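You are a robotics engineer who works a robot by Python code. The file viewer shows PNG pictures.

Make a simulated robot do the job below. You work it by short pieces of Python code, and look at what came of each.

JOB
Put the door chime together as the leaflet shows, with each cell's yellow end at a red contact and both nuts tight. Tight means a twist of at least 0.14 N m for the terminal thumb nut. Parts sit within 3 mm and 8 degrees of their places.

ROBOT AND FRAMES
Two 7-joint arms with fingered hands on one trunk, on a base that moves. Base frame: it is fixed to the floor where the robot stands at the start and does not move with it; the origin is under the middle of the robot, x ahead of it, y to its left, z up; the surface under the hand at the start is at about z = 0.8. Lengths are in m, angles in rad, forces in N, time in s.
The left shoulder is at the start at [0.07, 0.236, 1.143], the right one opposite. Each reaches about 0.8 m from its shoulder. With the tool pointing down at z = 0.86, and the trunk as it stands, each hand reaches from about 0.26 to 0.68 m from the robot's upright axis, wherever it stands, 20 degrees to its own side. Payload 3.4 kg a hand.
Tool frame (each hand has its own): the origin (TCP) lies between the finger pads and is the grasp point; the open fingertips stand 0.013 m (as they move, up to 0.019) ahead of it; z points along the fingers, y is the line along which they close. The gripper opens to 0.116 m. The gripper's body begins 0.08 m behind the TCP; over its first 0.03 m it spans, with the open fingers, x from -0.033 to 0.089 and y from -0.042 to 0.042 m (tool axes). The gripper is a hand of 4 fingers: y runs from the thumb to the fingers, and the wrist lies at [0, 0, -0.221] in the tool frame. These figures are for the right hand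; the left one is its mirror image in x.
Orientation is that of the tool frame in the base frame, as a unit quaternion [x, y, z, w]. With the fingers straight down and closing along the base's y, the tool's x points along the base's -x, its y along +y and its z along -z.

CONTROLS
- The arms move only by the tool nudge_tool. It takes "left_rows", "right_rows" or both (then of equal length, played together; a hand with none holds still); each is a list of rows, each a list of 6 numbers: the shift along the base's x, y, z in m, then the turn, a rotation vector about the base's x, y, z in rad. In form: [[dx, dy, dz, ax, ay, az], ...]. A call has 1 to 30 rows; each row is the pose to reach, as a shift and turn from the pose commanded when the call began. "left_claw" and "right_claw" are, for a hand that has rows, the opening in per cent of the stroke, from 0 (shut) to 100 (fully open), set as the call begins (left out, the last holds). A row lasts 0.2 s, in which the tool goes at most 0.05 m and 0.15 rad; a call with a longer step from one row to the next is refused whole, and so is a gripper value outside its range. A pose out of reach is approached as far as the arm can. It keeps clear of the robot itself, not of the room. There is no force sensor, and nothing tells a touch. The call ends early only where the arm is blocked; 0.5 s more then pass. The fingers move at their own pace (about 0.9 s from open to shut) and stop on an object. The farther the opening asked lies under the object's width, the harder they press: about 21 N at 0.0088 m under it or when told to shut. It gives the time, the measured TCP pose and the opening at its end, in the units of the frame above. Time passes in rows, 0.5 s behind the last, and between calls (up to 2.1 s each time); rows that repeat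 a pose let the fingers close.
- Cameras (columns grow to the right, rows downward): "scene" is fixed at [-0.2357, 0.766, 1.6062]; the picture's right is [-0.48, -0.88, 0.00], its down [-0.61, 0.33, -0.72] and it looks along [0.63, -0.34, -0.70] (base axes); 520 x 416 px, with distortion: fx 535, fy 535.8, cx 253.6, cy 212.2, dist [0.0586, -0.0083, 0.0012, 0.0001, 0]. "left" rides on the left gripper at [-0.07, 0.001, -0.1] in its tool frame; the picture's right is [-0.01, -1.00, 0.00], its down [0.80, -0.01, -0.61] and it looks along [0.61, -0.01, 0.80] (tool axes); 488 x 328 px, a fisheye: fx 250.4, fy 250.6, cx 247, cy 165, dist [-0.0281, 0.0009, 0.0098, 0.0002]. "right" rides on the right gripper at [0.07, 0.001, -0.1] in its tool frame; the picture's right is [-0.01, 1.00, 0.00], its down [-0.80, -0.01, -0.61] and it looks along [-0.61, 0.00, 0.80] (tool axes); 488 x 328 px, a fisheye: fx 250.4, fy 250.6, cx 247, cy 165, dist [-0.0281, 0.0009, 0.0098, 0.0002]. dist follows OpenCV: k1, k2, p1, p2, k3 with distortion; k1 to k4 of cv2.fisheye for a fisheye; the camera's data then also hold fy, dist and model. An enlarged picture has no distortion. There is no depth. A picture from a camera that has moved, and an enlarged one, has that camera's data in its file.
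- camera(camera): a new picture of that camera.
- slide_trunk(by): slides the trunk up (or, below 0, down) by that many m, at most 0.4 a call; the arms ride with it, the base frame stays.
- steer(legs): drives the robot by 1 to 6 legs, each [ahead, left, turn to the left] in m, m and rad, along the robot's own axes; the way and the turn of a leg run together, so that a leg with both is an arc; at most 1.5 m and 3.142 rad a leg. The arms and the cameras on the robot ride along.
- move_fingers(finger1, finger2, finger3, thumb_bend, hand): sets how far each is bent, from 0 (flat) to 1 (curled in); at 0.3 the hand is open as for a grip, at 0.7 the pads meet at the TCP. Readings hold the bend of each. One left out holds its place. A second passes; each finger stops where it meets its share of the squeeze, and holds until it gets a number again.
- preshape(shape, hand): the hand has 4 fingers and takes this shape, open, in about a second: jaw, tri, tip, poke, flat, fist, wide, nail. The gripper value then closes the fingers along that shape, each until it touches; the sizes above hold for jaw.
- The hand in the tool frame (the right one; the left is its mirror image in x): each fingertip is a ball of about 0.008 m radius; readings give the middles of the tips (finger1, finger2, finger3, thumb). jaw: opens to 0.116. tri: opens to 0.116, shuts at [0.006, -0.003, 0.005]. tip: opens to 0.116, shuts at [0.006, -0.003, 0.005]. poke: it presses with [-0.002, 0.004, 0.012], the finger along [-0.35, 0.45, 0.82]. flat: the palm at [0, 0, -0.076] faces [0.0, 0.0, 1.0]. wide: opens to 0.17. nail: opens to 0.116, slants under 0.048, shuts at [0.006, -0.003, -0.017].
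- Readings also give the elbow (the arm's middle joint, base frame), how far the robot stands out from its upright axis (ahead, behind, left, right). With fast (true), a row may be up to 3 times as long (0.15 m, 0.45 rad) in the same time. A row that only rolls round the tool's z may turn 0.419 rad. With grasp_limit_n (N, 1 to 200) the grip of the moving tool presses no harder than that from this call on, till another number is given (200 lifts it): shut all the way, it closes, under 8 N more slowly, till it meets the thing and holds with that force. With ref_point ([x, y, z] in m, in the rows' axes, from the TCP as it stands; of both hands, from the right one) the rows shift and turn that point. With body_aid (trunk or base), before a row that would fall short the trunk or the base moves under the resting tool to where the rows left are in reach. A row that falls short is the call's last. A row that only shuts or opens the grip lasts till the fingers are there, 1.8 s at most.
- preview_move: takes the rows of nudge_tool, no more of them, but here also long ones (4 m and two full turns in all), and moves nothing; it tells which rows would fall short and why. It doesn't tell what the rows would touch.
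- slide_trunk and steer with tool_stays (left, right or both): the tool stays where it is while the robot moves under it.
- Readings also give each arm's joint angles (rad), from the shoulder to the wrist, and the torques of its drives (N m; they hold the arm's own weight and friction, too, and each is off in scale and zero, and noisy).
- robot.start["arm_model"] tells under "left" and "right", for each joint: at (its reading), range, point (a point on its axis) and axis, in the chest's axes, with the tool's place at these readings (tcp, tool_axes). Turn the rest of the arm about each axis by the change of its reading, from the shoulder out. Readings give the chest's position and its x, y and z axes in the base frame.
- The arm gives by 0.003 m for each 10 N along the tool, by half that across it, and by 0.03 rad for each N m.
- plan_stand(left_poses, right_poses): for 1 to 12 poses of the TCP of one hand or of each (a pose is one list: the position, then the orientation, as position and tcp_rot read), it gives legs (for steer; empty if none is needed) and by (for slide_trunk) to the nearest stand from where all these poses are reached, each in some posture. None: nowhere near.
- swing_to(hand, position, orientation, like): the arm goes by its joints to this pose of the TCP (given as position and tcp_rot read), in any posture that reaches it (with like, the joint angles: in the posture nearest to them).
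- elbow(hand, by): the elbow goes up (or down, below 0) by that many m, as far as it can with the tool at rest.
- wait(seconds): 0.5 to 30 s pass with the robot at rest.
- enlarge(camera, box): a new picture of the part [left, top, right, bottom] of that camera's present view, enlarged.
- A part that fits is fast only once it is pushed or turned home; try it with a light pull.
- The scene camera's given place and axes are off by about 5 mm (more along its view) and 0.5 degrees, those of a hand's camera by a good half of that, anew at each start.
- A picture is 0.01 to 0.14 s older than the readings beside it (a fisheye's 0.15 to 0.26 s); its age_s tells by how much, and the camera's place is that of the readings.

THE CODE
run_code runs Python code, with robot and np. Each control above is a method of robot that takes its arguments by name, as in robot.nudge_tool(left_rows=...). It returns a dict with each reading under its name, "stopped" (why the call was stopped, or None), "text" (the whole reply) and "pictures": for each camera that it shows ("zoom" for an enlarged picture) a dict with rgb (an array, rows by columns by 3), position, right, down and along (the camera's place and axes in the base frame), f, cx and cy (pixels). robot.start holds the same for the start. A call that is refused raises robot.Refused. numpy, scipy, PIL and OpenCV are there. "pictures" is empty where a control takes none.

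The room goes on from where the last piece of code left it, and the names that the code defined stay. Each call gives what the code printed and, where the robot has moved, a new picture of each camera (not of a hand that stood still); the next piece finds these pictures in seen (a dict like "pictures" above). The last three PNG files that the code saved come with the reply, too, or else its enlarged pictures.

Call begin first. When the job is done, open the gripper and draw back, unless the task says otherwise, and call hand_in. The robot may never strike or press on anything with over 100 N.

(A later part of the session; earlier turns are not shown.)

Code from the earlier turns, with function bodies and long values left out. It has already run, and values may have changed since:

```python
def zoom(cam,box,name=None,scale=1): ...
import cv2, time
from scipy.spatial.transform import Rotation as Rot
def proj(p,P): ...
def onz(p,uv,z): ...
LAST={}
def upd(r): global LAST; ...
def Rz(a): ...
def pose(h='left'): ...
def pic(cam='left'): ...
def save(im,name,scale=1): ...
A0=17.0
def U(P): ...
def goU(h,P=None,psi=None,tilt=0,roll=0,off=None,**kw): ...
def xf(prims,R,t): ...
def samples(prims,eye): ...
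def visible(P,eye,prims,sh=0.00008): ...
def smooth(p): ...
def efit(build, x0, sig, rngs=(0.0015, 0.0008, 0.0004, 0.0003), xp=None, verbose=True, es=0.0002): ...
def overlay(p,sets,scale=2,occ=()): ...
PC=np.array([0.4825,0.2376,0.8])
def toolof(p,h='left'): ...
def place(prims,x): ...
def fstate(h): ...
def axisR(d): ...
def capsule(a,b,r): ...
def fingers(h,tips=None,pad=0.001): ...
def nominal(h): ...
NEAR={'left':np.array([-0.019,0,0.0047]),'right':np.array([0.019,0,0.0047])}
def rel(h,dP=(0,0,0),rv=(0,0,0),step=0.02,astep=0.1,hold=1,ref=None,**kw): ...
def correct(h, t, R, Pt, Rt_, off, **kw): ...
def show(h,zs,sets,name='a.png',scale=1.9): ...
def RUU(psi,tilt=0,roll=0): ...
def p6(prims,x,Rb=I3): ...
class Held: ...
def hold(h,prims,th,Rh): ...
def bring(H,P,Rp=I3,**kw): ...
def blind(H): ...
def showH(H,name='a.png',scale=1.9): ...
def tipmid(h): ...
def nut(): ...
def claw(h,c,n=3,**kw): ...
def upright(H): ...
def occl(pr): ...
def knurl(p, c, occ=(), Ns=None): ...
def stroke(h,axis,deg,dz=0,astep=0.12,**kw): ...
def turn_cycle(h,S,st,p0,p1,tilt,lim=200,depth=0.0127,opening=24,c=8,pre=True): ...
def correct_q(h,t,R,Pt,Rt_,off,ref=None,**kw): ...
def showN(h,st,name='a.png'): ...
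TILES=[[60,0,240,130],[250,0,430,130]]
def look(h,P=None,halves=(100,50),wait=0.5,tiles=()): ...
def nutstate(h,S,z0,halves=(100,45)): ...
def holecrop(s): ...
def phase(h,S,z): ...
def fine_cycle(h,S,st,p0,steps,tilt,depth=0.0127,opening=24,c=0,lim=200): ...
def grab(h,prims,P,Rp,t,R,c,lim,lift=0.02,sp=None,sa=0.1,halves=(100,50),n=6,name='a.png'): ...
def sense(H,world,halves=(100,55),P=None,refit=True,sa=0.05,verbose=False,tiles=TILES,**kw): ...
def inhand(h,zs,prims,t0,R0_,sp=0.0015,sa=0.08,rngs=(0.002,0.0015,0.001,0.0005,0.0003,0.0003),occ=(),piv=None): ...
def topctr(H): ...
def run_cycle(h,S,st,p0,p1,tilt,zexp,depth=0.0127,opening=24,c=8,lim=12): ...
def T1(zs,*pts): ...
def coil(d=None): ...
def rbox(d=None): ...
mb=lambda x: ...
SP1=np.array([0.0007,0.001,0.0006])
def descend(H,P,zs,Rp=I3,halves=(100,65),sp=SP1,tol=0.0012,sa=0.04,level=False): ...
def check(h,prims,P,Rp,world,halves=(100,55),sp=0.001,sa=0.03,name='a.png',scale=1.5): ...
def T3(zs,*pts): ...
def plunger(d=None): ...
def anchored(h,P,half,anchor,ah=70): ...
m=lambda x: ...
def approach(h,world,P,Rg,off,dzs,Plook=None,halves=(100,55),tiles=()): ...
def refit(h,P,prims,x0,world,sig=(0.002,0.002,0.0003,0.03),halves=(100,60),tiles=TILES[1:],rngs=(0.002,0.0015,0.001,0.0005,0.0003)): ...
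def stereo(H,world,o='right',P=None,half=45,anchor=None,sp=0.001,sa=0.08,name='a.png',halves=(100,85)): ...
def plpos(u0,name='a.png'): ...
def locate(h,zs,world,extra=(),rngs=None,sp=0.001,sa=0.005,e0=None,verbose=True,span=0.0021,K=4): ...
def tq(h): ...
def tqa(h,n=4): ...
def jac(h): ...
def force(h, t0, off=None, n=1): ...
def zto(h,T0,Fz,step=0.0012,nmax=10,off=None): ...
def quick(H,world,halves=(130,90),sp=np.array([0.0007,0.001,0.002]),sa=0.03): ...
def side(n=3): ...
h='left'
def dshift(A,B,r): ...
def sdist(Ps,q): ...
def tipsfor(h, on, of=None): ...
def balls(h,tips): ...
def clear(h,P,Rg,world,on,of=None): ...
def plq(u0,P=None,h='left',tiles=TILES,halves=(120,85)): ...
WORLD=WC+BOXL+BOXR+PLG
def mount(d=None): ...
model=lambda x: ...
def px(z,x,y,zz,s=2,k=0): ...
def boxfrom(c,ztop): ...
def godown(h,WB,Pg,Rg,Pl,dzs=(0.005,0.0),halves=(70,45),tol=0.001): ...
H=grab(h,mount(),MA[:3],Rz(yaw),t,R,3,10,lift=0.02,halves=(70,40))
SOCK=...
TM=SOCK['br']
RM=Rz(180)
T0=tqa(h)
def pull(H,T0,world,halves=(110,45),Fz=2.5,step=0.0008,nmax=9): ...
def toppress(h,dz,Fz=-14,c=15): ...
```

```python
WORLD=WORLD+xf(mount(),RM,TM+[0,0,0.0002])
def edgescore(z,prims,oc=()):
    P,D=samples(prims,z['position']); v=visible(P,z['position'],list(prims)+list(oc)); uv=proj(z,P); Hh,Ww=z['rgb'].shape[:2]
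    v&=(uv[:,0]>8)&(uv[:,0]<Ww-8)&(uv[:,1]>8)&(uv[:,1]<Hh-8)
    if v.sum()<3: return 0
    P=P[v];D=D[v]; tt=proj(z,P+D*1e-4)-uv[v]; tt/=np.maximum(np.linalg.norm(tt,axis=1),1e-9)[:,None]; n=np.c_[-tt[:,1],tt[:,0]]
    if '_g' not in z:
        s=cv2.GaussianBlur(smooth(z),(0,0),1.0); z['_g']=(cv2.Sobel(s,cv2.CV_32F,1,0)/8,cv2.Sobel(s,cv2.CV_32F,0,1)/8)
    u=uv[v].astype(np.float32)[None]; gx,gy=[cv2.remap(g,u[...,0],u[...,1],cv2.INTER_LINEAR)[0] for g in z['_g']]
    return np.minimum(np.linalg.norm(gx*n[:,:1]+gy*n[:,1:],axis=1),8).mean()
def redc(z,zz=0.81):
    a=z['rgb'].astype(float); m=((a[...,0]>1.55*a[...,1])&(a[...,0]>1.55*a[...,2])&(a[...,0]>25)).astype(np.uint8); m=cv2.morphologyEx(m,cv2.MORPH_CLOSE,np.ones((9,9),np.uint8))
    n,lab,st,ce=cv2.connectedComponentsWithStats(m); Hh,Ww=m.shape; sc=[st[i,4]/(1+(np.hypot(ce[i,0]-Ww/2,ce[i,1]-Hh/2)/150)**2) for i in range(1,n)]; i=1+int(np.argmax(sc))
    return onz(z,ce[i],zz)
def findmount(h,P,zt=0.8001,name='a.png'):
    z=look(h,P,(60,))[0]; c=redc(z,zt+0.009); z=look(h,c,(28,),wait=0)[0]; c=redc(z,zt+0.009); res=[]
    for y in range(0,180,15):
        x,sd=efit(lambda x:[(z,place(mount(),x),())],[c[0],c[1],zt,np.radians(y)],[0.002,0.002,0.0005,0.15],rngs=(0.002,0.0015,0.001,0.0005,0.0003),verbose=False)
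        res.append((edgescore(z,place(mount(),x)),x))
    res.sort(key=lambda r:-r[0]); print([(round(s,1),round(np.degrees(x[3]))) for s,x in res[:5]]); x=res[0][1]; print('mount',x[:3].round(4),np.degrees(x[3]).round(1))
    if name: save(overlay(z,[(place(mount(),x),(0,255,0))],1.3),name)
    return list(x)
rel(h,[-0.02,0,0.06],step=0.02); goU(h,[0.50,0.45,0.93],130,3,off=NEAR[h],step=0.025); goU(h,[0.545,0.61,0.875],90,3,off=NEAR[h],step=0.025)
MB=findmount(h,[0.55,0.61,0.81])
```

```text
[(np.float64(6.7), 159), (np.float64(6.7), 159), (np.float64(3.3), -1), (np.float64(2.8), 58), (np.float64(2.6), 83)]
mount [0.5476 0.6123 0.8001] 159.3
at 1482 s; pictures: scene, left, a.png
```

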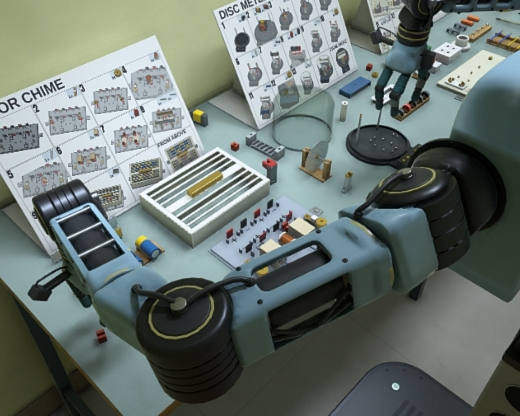

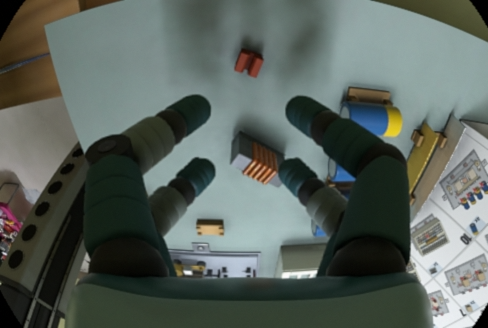

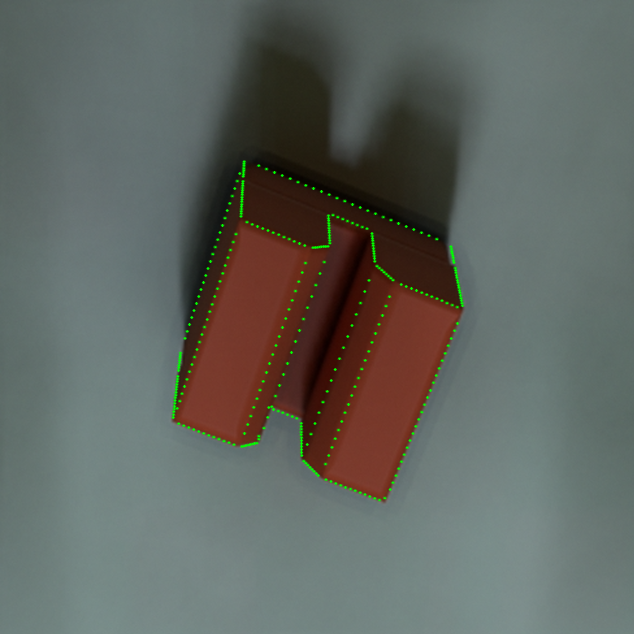

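```python
def pickmount(h,M,psi,tilt):
    M=list(M); WB=place(mount(),M); Pg=np.array(M[:3])+[0,0,0.0118]; Rg=RUU(psi,tilt); Pl=np.array(M[:3])+[0,0,0.008]
    claw(h,22,3,grasp_limit_n=10); goU(h,Pg+[0,0,0.045],psi,tilt,off=NEAR[h]); print(LAST[h+'_joint angles'])
    zs,t,R=godown(h,WB,Pg,Rg,Pl,dzs=(0.025,0.012,0.005,0.0))
    assert np.linalg.norm(t+R@NEAR[h]-Pg)<0.0016 and edgescore(zs[1],WB,xf(fingers(h),R,t))>4
    H=grab(h,mount(),M[:3],Rz(np.degrees(M[3])),t,R,3,10,lift=0.02,halves=(70,40),name='b.png'); return H
def overmount(H,TM,RM,world):
    blind(H); bring(H,TM+[0,0,0.038],RM,step=0.01); print(*quick(H,world,halves=(110,45),sp=SP1))
    for dz in (0.018,0.008):
        bring(H,TM+[0,0,dz],RM,step=0.004); print(*quick(H,world,halves=(110,45),sp=SP1*0.5,sa=0.02))
    showH(H,scale=1.3)
H=pickmount(h,MB,159.3,3); TM=SOCK['bl']; RM=Rz(180)
rel(h,[0,0,0.07],step=0.015); goU(h,[0.49,0.42,0.92],180,3,off=NEAR[h],step=0.025); goU(h,TM+[0,0,0.085],180,3,off=NEAR[h])
overmount(H,TM,RM,WORLD)
```

```text
[1.14, 1.318, -1.337, 1.482, -1.651, 1.321, 1.374]
  cam shift mm [ 2.  -0.4  0.2] deg [-0.1  -0.1   0.01] sd [0.26 0.24 0.4 ] score/pt 7.29 n 158
  move mm [  0.34  -0.53 -20.69] deg [ 0.14  0.15 -0.15]
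  move mm [  0.23  -0.39 -12.12] deg [ 0.14  0.03 -0.12]
  move mm [ 0.36  0.74 -6.96] deg [ 0.08  0.03 -0.02]
  move mm [-0.93  0.06 -5.33] deg [ 0.06 -0.04 -0.11]
AT [-0.4   0.07 -0.26] [-0.1  0.  -0.4]
expect [-19.2082  -0.1043  16.2422]
w 0.0074 [0.66, 0.71, 0.72, 0.68] [[-19.0, 13.5, 4.4], [18.8, 7.5, 2.2], [18.7, -5.2, 1.8], [-18.4, -10.2, 3.5]]
w 0.0074 [0.66, 0.71, 0.72, 0.68] [[-19.0, 13.5, 4.4], [18.8, 7.5, 2.2], [18.7, -5.2, 1.8], [-18.4, -10.2, 3.5]]
  in hand mm [-19.05   1.4   16.18] slid [ 0.12  0.66 -0.06] turned deg [1.1 0.2 0.6] sd [0.6 0.3 0.4]
rpy [ -1.2459   0.1102 158.7504]
  go err mm [ 1.9 -1.9 -1.8] deg [ 0.1 -0.1  0.3]
  move mm [ -1.85   3.81 -33.7 ] deg [-1.4   0.32 -0.05]
[487.23 273.62 843.57] [  -0.1    0.3 -179.9] 855.02
  move mm [  0.57  -1.12 -19.27] deg [-0.12  0.26 -0.1 ]
[488.22 272.6  824.72] [   0.8    1.5 -179.3] 836.17
  move mm [ -0.42  -0.1  -10.42] deg [ 0.76  1.5  -0.68]
[487.01 272.89 814.39] [  0.7  -0.2 179.6] 825.94
at 1504 s; pictures: scene, left, b.png, a.png
```

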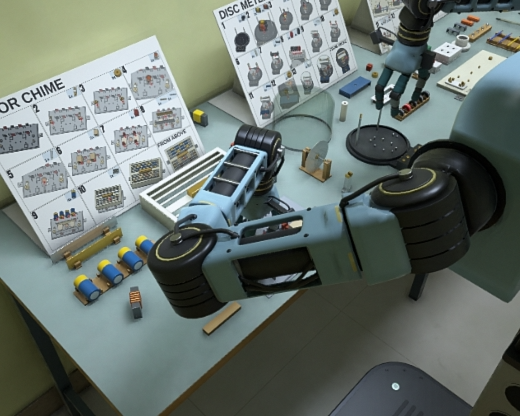

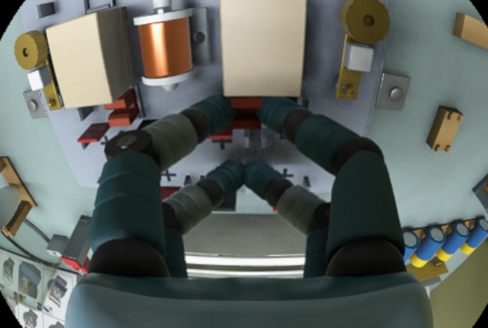

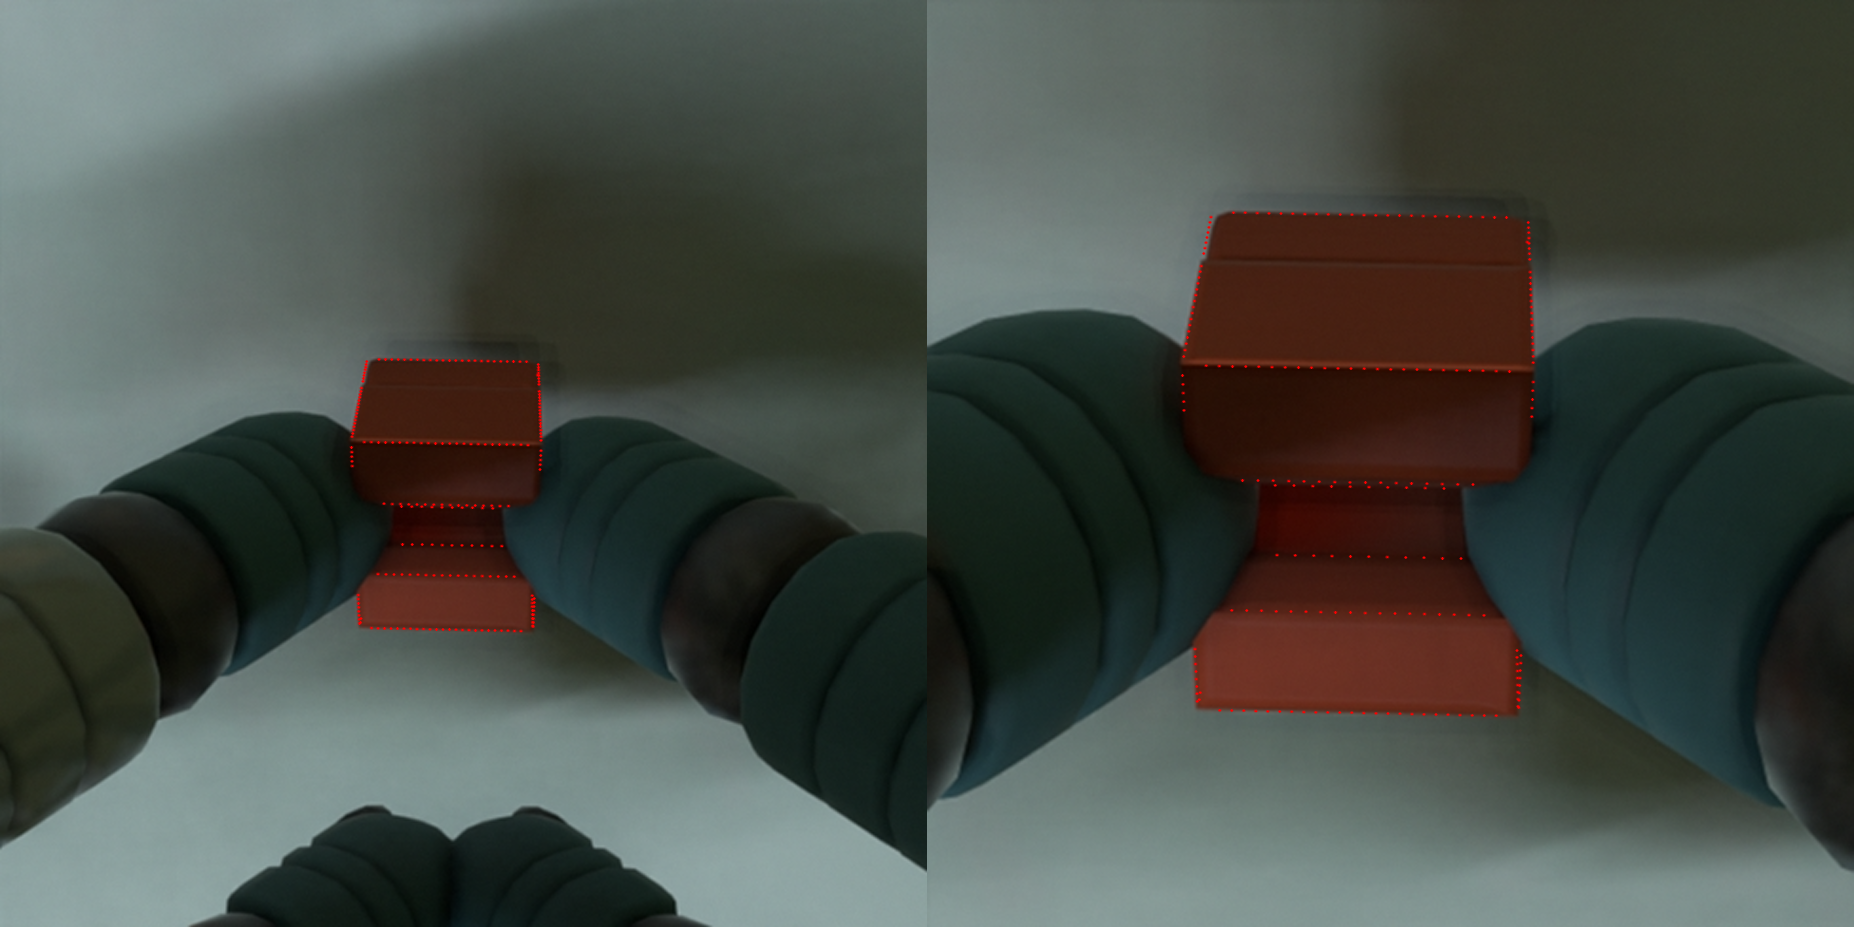

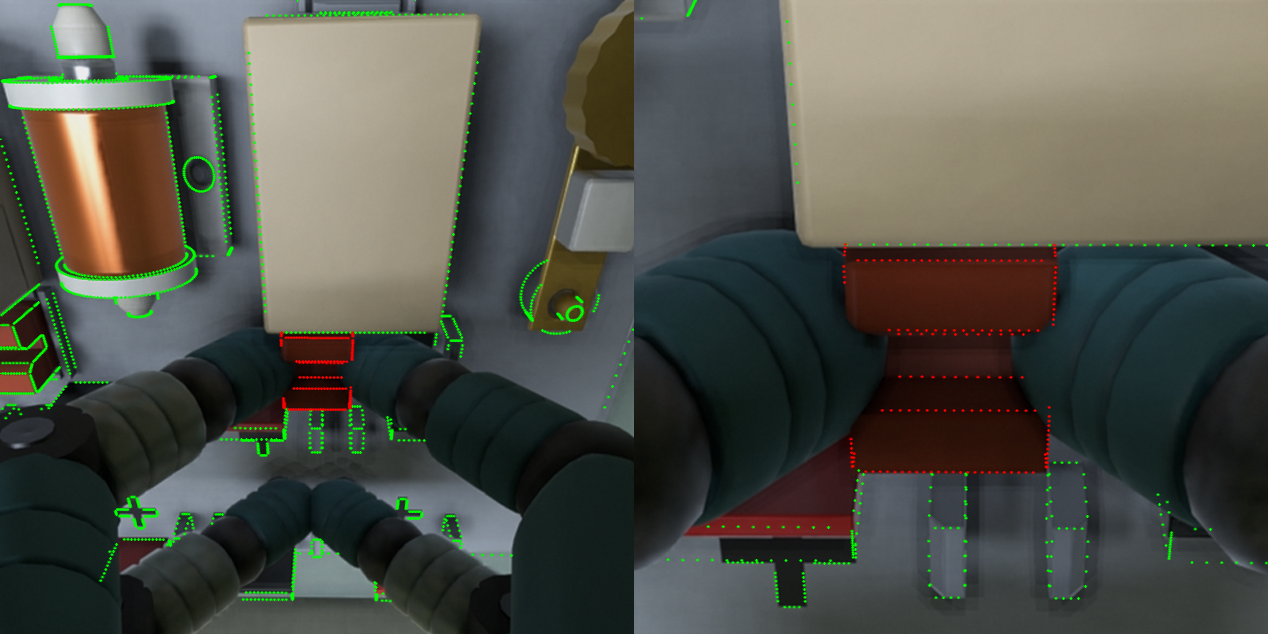

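```python
def quick(H,world,halves=(130,90),sp=np.array([0.0007,0.001,0.002]),sa=0.03,tiles=TILES,P=None,K=2):
    h=H.h; zs=look(h,P,halves,tiles=tiles,wait=0.5); nt=len(tiles)
    import io,contextlib
    with contextlib.redirect_stdout(io.StringIO()):
        zs,t,R=locate(h,zs,world,extra=xf(H.prims,H.Rh,H.th),verbose=False,sa=0.007,K=K)
    zs=zs[nt:]; oc=xf(fingers(h),R,t)+occl(world); th0,Rh0=H.th,H.Rh
    def get(x): return th0+x[:3],Rot.from_rotvec(x[3:]).as_matrix()@Rh0
    def b(x):
        th,Rh=get(x); pr=xf(H.prims,R@Rh,t+R@th); return [(z,pr,oc) for z in zs]
    x,sd=efit(b,np.zeros(6),np.r_[np.ones(3)*sp,np.ones(3)*sa],rngs=(0.0015,0.0008,0.0004,0.0003),verbose=False); H.th,H.Rh=get(x)
    H.zs,H.t,H.R=zs,t,R; H.P=t+R@H.th; H.Rp=R@H.Rh; H.world=world
    return (H.P*1000).round(2),Rot.from_matrix(H.Rp).as_euler('xyz',degrees=True).round(1),round((t+R@NEAR[h])[2]*1000,2)
def inmount(H,TM,RM,world):
    h=H.h; T0=tqa(h); print(*quick(H,world,halves=(110,45),sp=SP1*0.7,sa=0.02))
    for dz in (0.0048,0.002):
        d=TM+[0,0,dz]-H.P; rel(h,d,step=0.002); F=force(h,T0,n=2); print(F,*quick(H,world,halves=(110,45),sp=SP1*0.7,sa=0.02))
        if F[2]<-3: showH(H); return False
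    if H.P[2]>TM[2]+0.003: showH(H); return False
    zto(h,T0,-6,step=0.0012,nmax=6); print(*quick(H,world,halves=(110,45),sp=np.array([0.0005,0.0007,0.001]),sa=0.02)); showH(H,'b.png',scale=1.2)
    if H.P[2]>TM[2]+0.0012: return False
    ok=pull(H,T0,world); toppress(h,0.016); rel(h,[0,0,0.02],step=0.01); claw(h,30,3,grasp_limit_n=10); return True
if inmount(H,TM,RM,WORLD):
    rel(h,[0.03,0,0],step=0.015); x=check(h,mount(),TM,RM,WORLD,halves=(110,40),scale=1.3)
```

```text
[487.03 273.14 813.93] [  0.8  -0.5 179.4] 825.51
[ 0.2  0.  -0.3] [487.5  271.87 811.17] [  1.   -0.2 179.6] 822.7
[0.1 0.1 0. ] [488.19 272.61 808.79] [  1.   -1.1 179.6] 820.41
   -1.2 [ 0.1 -0.2 -0.3] [507.7 274.6 825.5]
   -2.4 [ 0.5 -1.1 -2. ] [506.4 274.1 823.3]
   -3.6 [ 1.1 -1.2 -1.3] [506.8 274.1 823.2]
   -4.8 [ 1.1 -1.  -5. ] [506.8 274.  822.5]
   -6.0 [ 1.1 -0.6 -6.2] [506.8 274.  822.2]
[488.17 272.39 806.11] [  0.7  -0.8 179.4] 817.1
  unloaded after 3.0 [ 1.9 -2.1 -1.2]
  pull 0.8 [ 2.5 -1.5 -0. ]
  pull 1.6 [ 1.5 -2.4  0.5]
  pull 2.4 [-0.3 -1.4  3.1]
[487.66 272.29 806.6 ] [  0.7  -0.7 179.4] 818.14
HOLDS
   -2.0 [-0.2  1.1 -2.8] [508.  274.1 838.6]
   -4.0 [-0.8 -0.6 -8.1] [508.1 273.6 838.3]
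   -6.0 [ -0.2  -0.9 -10.5] [508.1 273.7 837.7]
   -8.0 [ -0.6  -1.7 -16.4] [508.1 273.7 837.5]
efit n 125 med mm 0.052
CHECK offset mm [0.01 0.05 0.66] deg [-0.1 -0.1 -0.6] sd [0.07 0.17 0.4 ]
at 1539 s; pictures: scene, left, b.png, a.png
```

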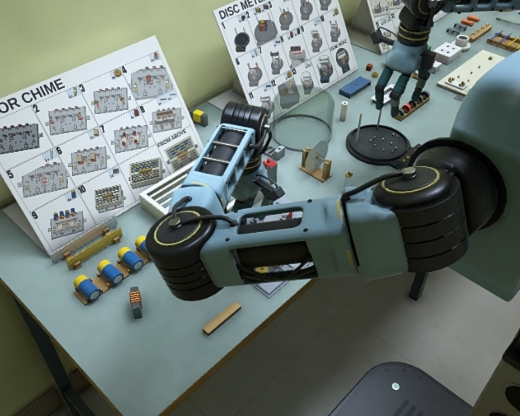

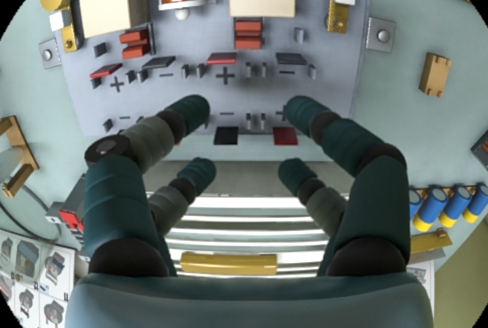

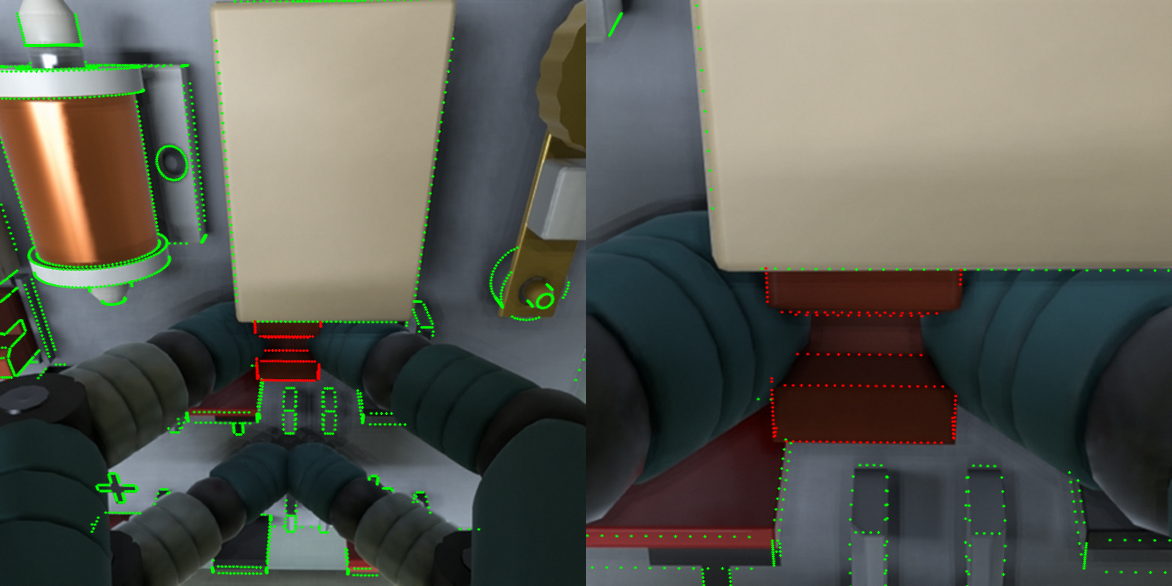

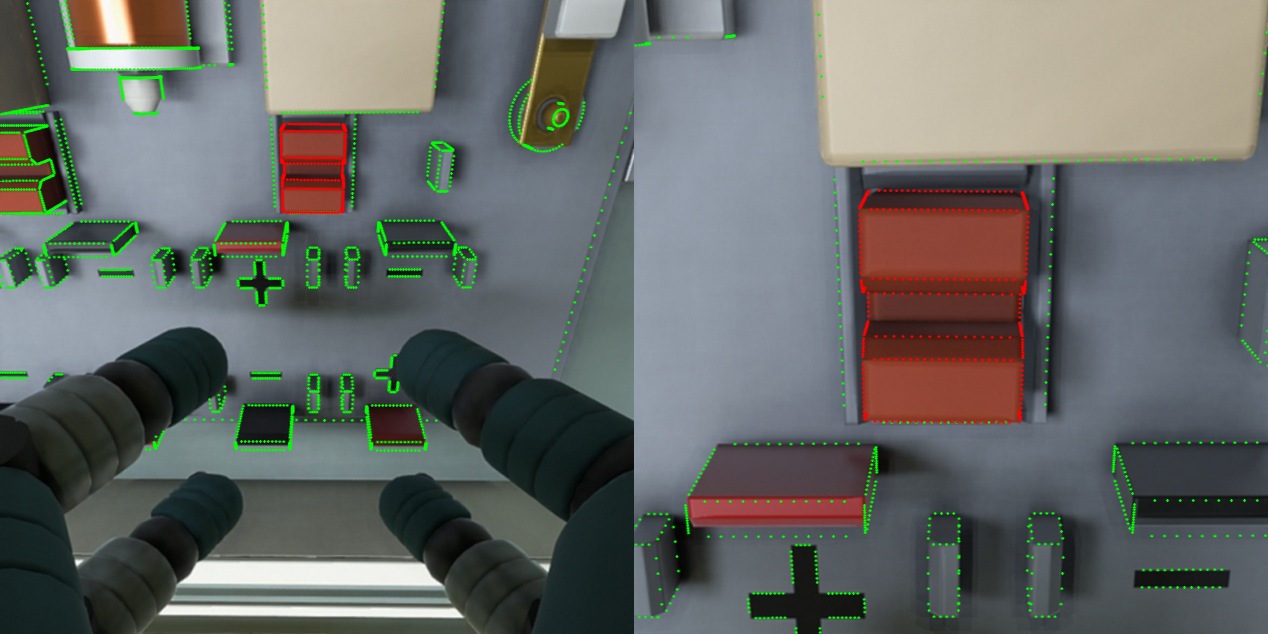

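```python
WORLD=WORLD+xf(mount(),RM,TM+[0,0,0.0002])
rel(h,[-0.02,0,0.07],step=0.02); goU(h,[0.47,0.35,0.97],90,0,step=0.025); goU(h,[0.47,0.38,0.99],0,0,step=0.025)
print(LAST['stands out'],LAST['robot x, y, heading'],U(np.r_[LAST['robot x, y, heading'][:2],0]),LAST['chest position'],LAST['trunk travel left (down, up)'])
zoom('scene',[250,200,520,416],'a.png',2)
goU('right',[0.40,-0.28,1.0],180,0); p=pic('right'); save(p['rgb'],'b.png',2.5)
```

```text
go err mm [ 1.6 -2.9 -1.7] deg [ 0.2 -0.1  0.2]
[0.474, 0.263, 0.551, 0.553] [0.045, 0.1584, 0.295] [0.0893 0.1383 0.    ] [0.0505, 0.1574, 1.1858] [-0.691, 0.249]
  go err mm [-1.2  2.6 -1.3] deg [-0.2  0.3 -0.1]
at 1548 s; pictures: scene, right, left, a.png, b.png
```

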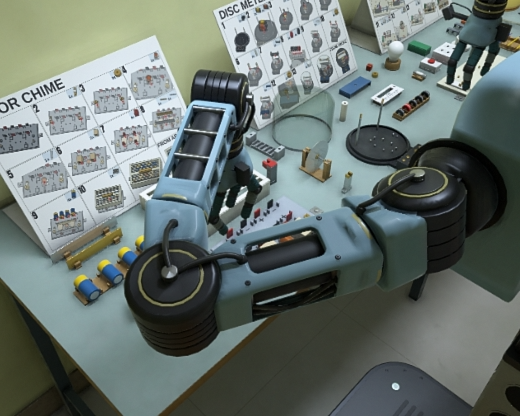

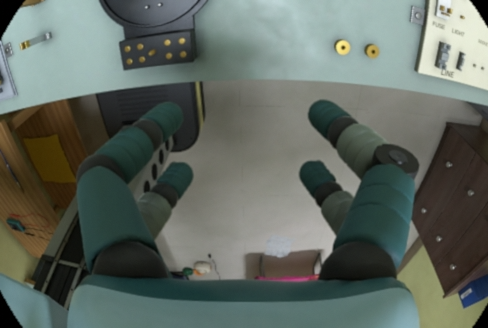

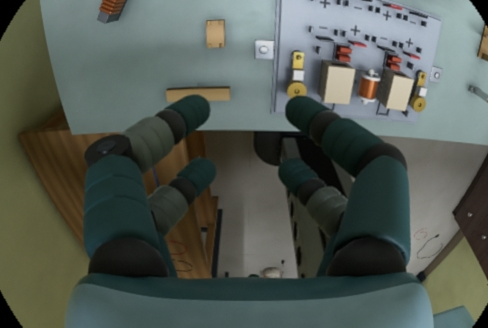

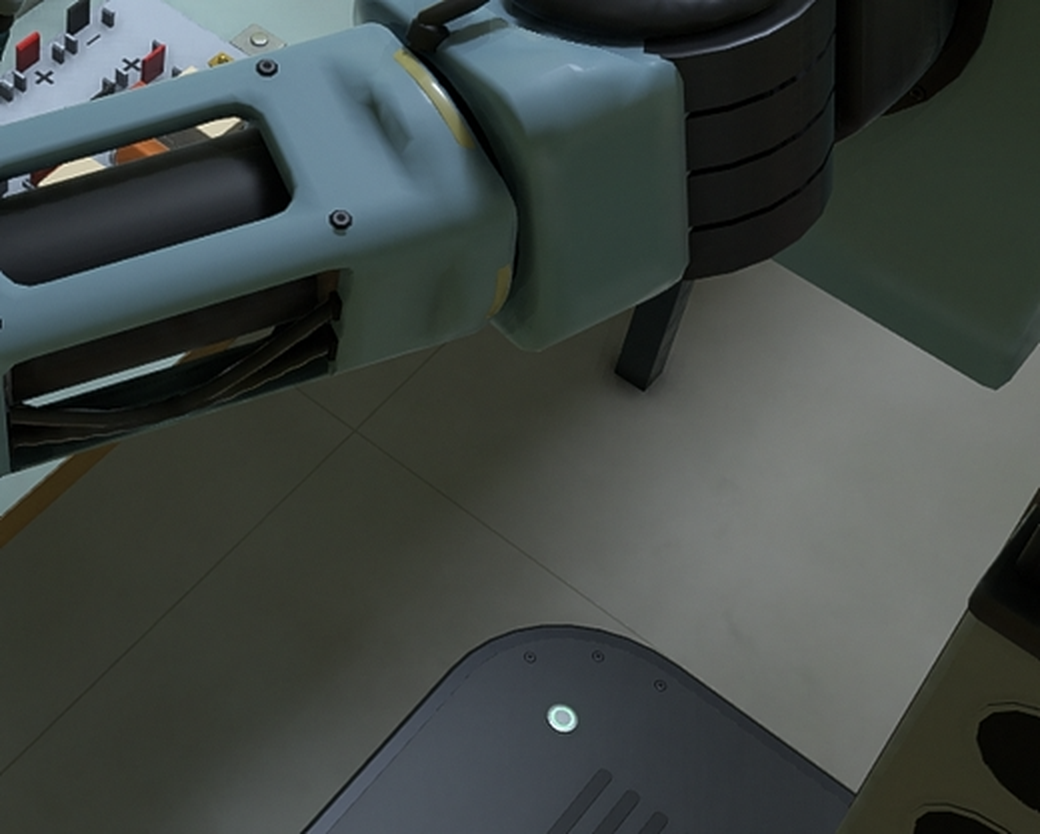

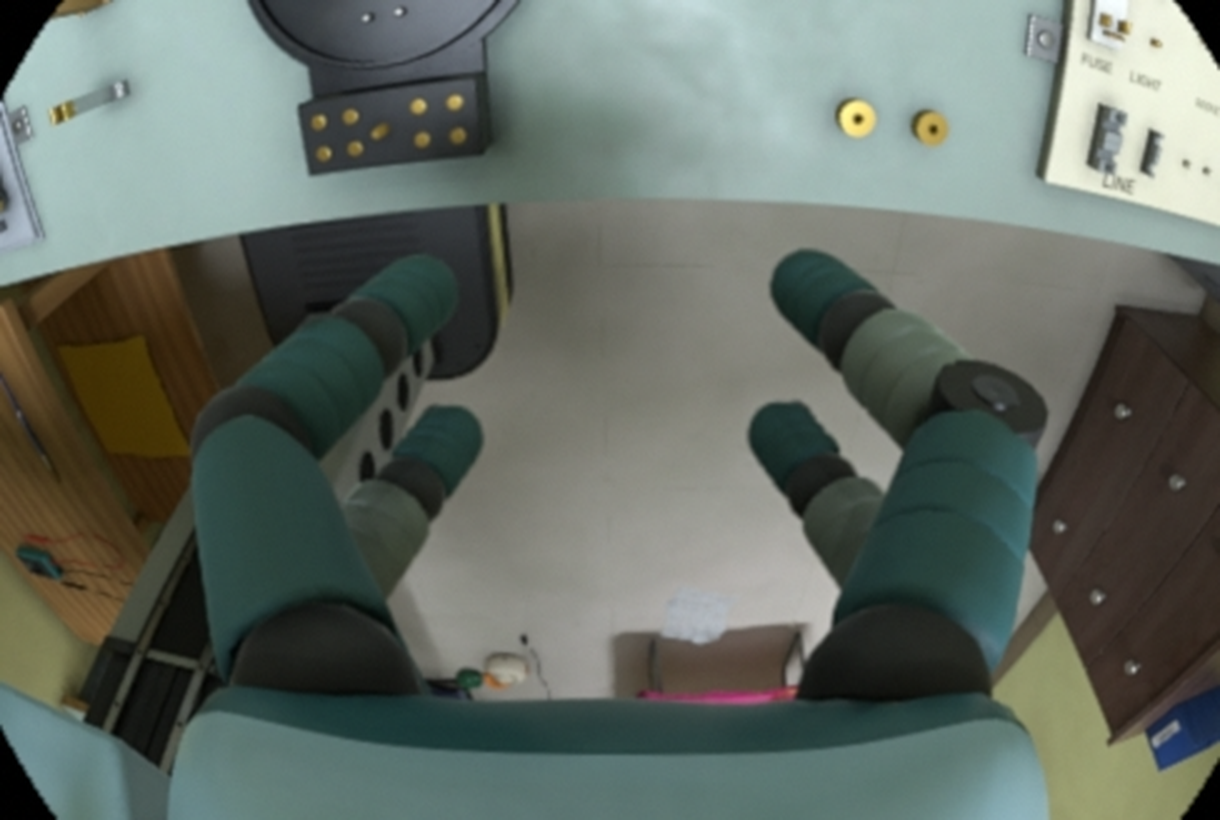

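```python
z=zoom('scene',[250,200,520,416]); print(z['rgb'].shape, U(onz(z,(642/2,390/2),0.0)), U(onz(z,(616/2,370/2),0.0)))
def base(): 
    x,y,a=LAST['robot x, y, heading']; return U(np.array([x,y,0]))[:2].round(4),round(np.degrees(a)-A0,2)
def drive(*legs):
    r=upd(robot.steer(legs=[list(map(float,l)) for l in legs])); print(base(),r['stopped'])
goU('right',[0.45,-0.12,1.0],180,0)
drive([0,-0.22,0]); drive([0.09,0,0])
print(U(pose('left')[0]),U(pose('right')[0]))
```

```text
(417, 520, 3) [ 0.4033 -0.4607  0.    ] [ 0.4337 -0.4636  0.    ]
(array([ 0.0897, -0.0825]), np.float64(-0.21)) None
(array([ 0.1826, -0.0796]), np.float64(-0.1)) None
[0.5619 0.1607 0.9876] [ 0.5426 -0.3422  1.    ]
at 1554 s; pictures: scene, right, left, 2706_zoom.png
```

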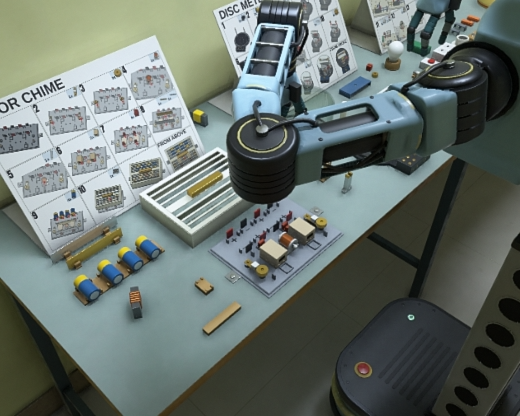

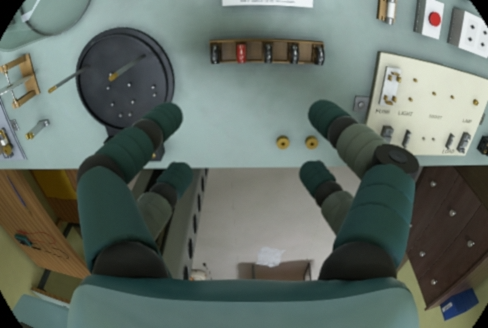

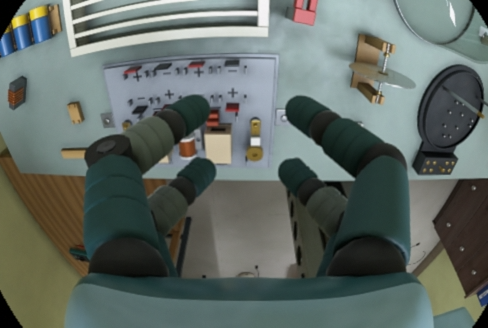

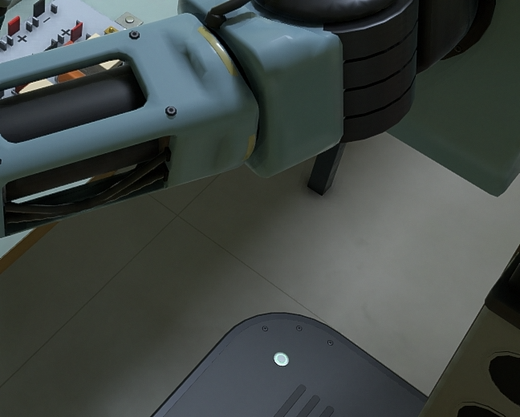

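```python
def relocal(h,span=0.006):
    zs=look(h,PC,(90,)); q,t,R=locate(h,zs,WORLD,sp=0.004,sa=0.006,span=span,K=5); t0,R0_=toolof(zs[0],h); print('true-read',((t-t0)*1000).round(1),np.degrees(Rot.from_matrix(R@R0_.T).as_rotvec()).round(2)); show(h,q,[(WORLD,(0,255,0))],'c.png',1.5); return t-t0
goU('left',[0.52,0.20,0.94],0,10); relocal('left',0.004)
goU('left',[0.62,0.12,0.98],90,0); goU('left',[0.71,0.085,0.95],180,10,off=NEAR['left']); print(LAST['left_joint angles'])
goU('right',[0.70,-0.43,0.93],90,-10,off=NEAR['right']); print(LAST['right_joint angles'])
zl=look('left',[0.76,0.08,0.81],(110,))[0]; zr=look('right',[0.73,-0.45,0.81],(110,))[0]; save(np.hstack([zl['rgb'],zr['rgb']]),'a.png',2)
```

```text
cam shift mm [1.2 0.6 0.7] deg [-0.15  0.15  0.15] sd [0.16 0.15 0.1 ] score/pt 7.17 n 1032
true-read [1.2 0.6 0.7] [-0.15  0.15  0.15]
  go err mm [-1.4 -2.9 -0.3] deg [ 0.   0.1 -0.3]
[1.276, 0.675, -1.229, 1.627, -1.929, 1.625, 2.447]
[1.365, 1.056, -1.391, 1.478, -1.511, 1.494, 0.41]
at 1567 s; pictures: scene, right, left, c.png, a.png
```

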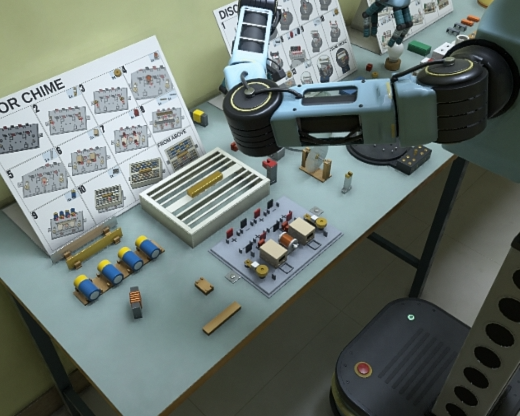

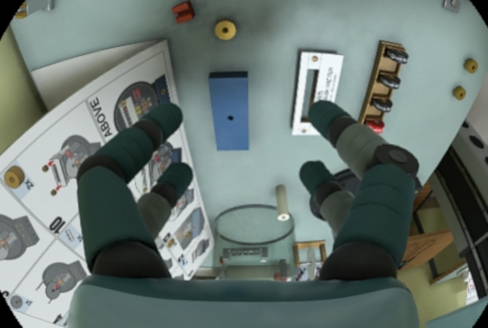

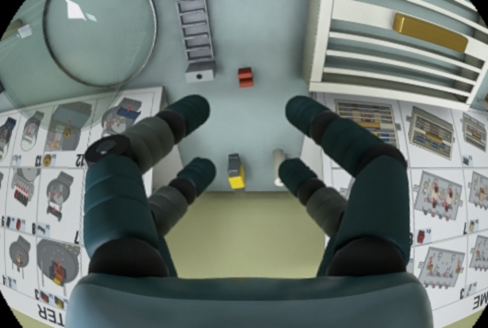

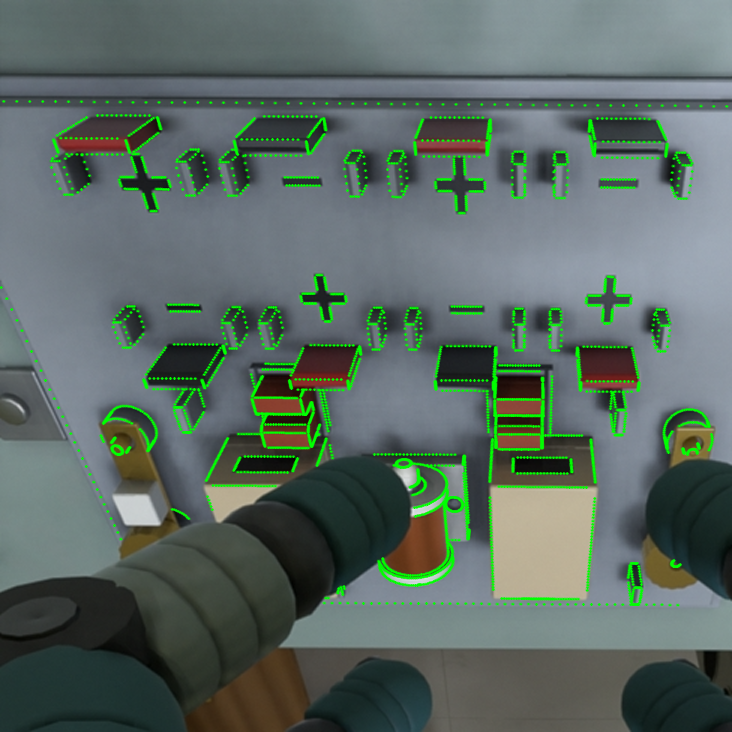

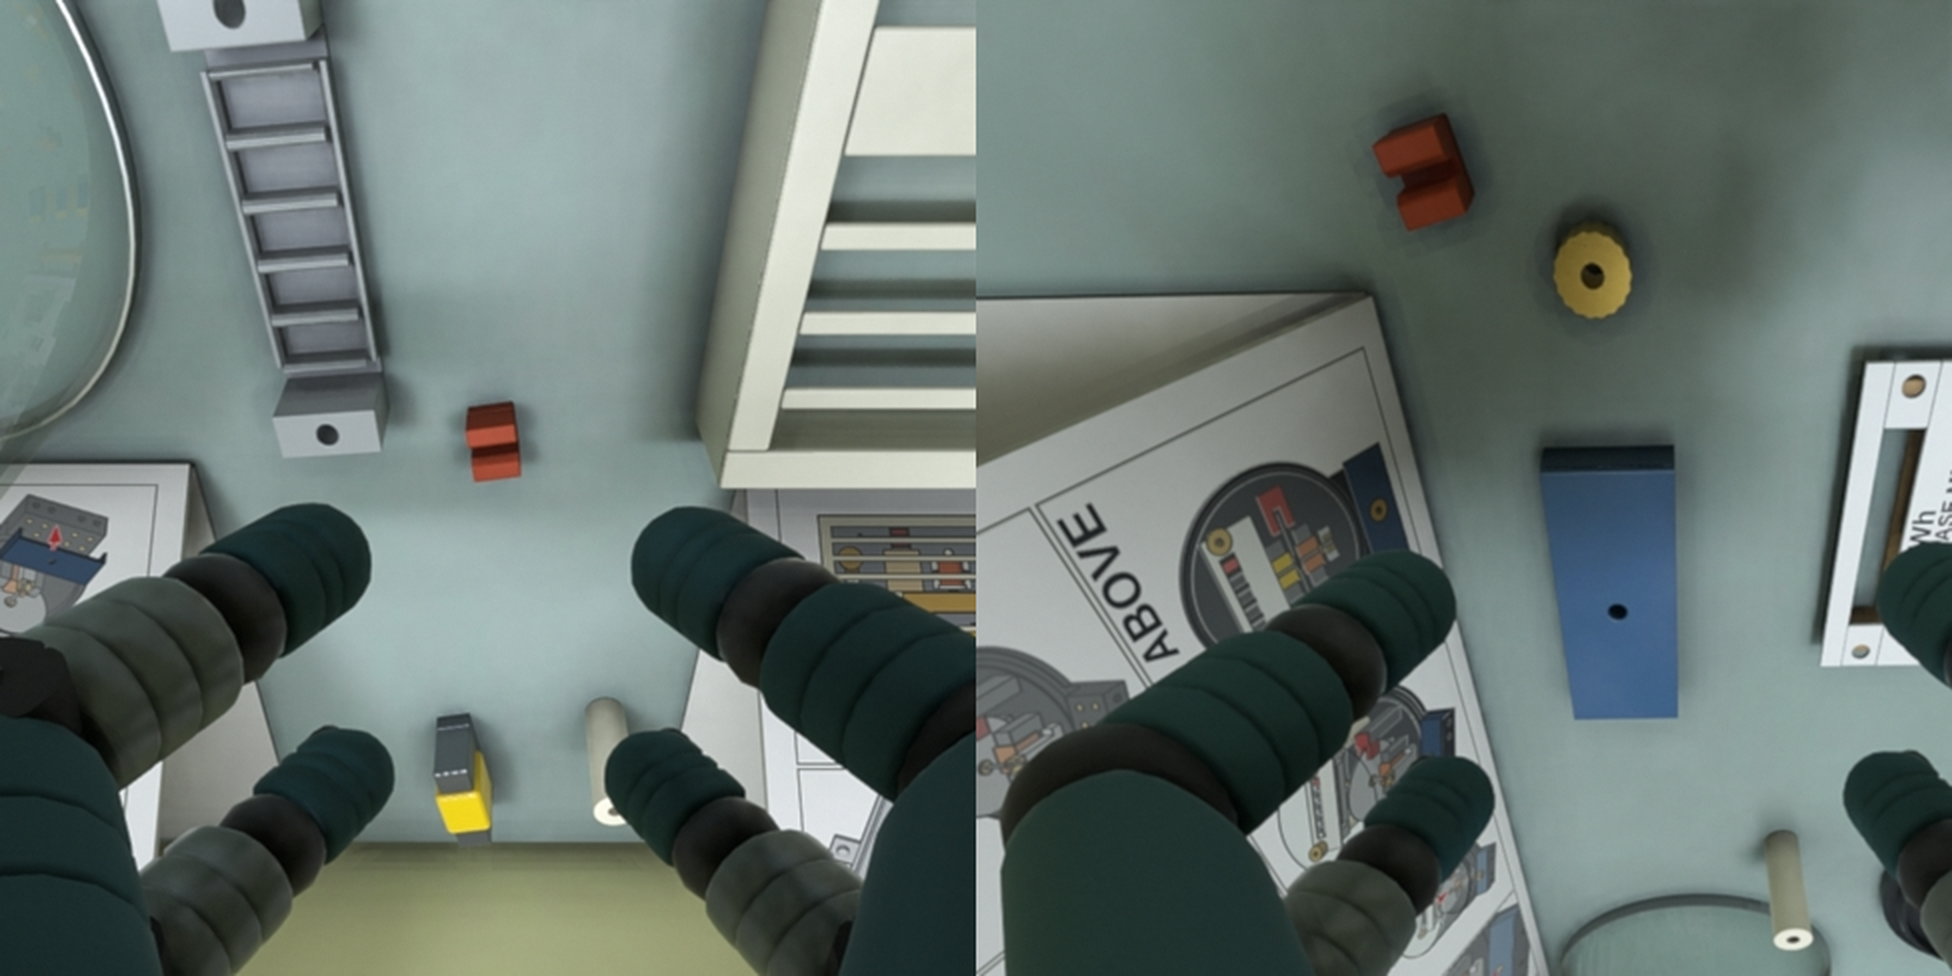

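```python
goU('left',[0.73,0.10,0.93],100,15,off=NEAR['left']); MC=findmount('left',[0.755,0.085,0.81],name=None); zl2=look('left',[0.75,0.07,0.81],(110,))[0]
save(np.hstack([zl['rgb'],zl2['rgb']]),'a.png',2)
goU('right',[0.70,-0.47,0.93],10,-10,off=NEAR['right']); print(LAST['right_joint angles']); MDD=findmount('right',[0.745,-0.455,0.81],name=None); zr2=look('right',[0.745,-0.455,0.81],(120,))[0]
save(np.hstack([zr['rgb'],zr2['rgb']]),'b.png',2)
```

```text
[(np.float64(7.4), 8), (np.float64(7.4), 8), (np.float64(3.4), 106), (np.float64(3.3), 169), (np.float64(3.2), 93)]
mount [0.7631 0.0812 0.8   ] 8.1
[1.386, 1.155, -1.429, 1.553, -1.688, 1.37, 1.789]
[(np.float64(6.8), 103), (np.float64(6.8), 103), (np.float64(4.0), 109), (np.float64(3.7), 13), (np.float64(2.6), 80)]
mount [ 0.7528 -0.4584  0.8002] 103.2
at 1576 s; pictures: scene, right, left, a.png, b.png
```

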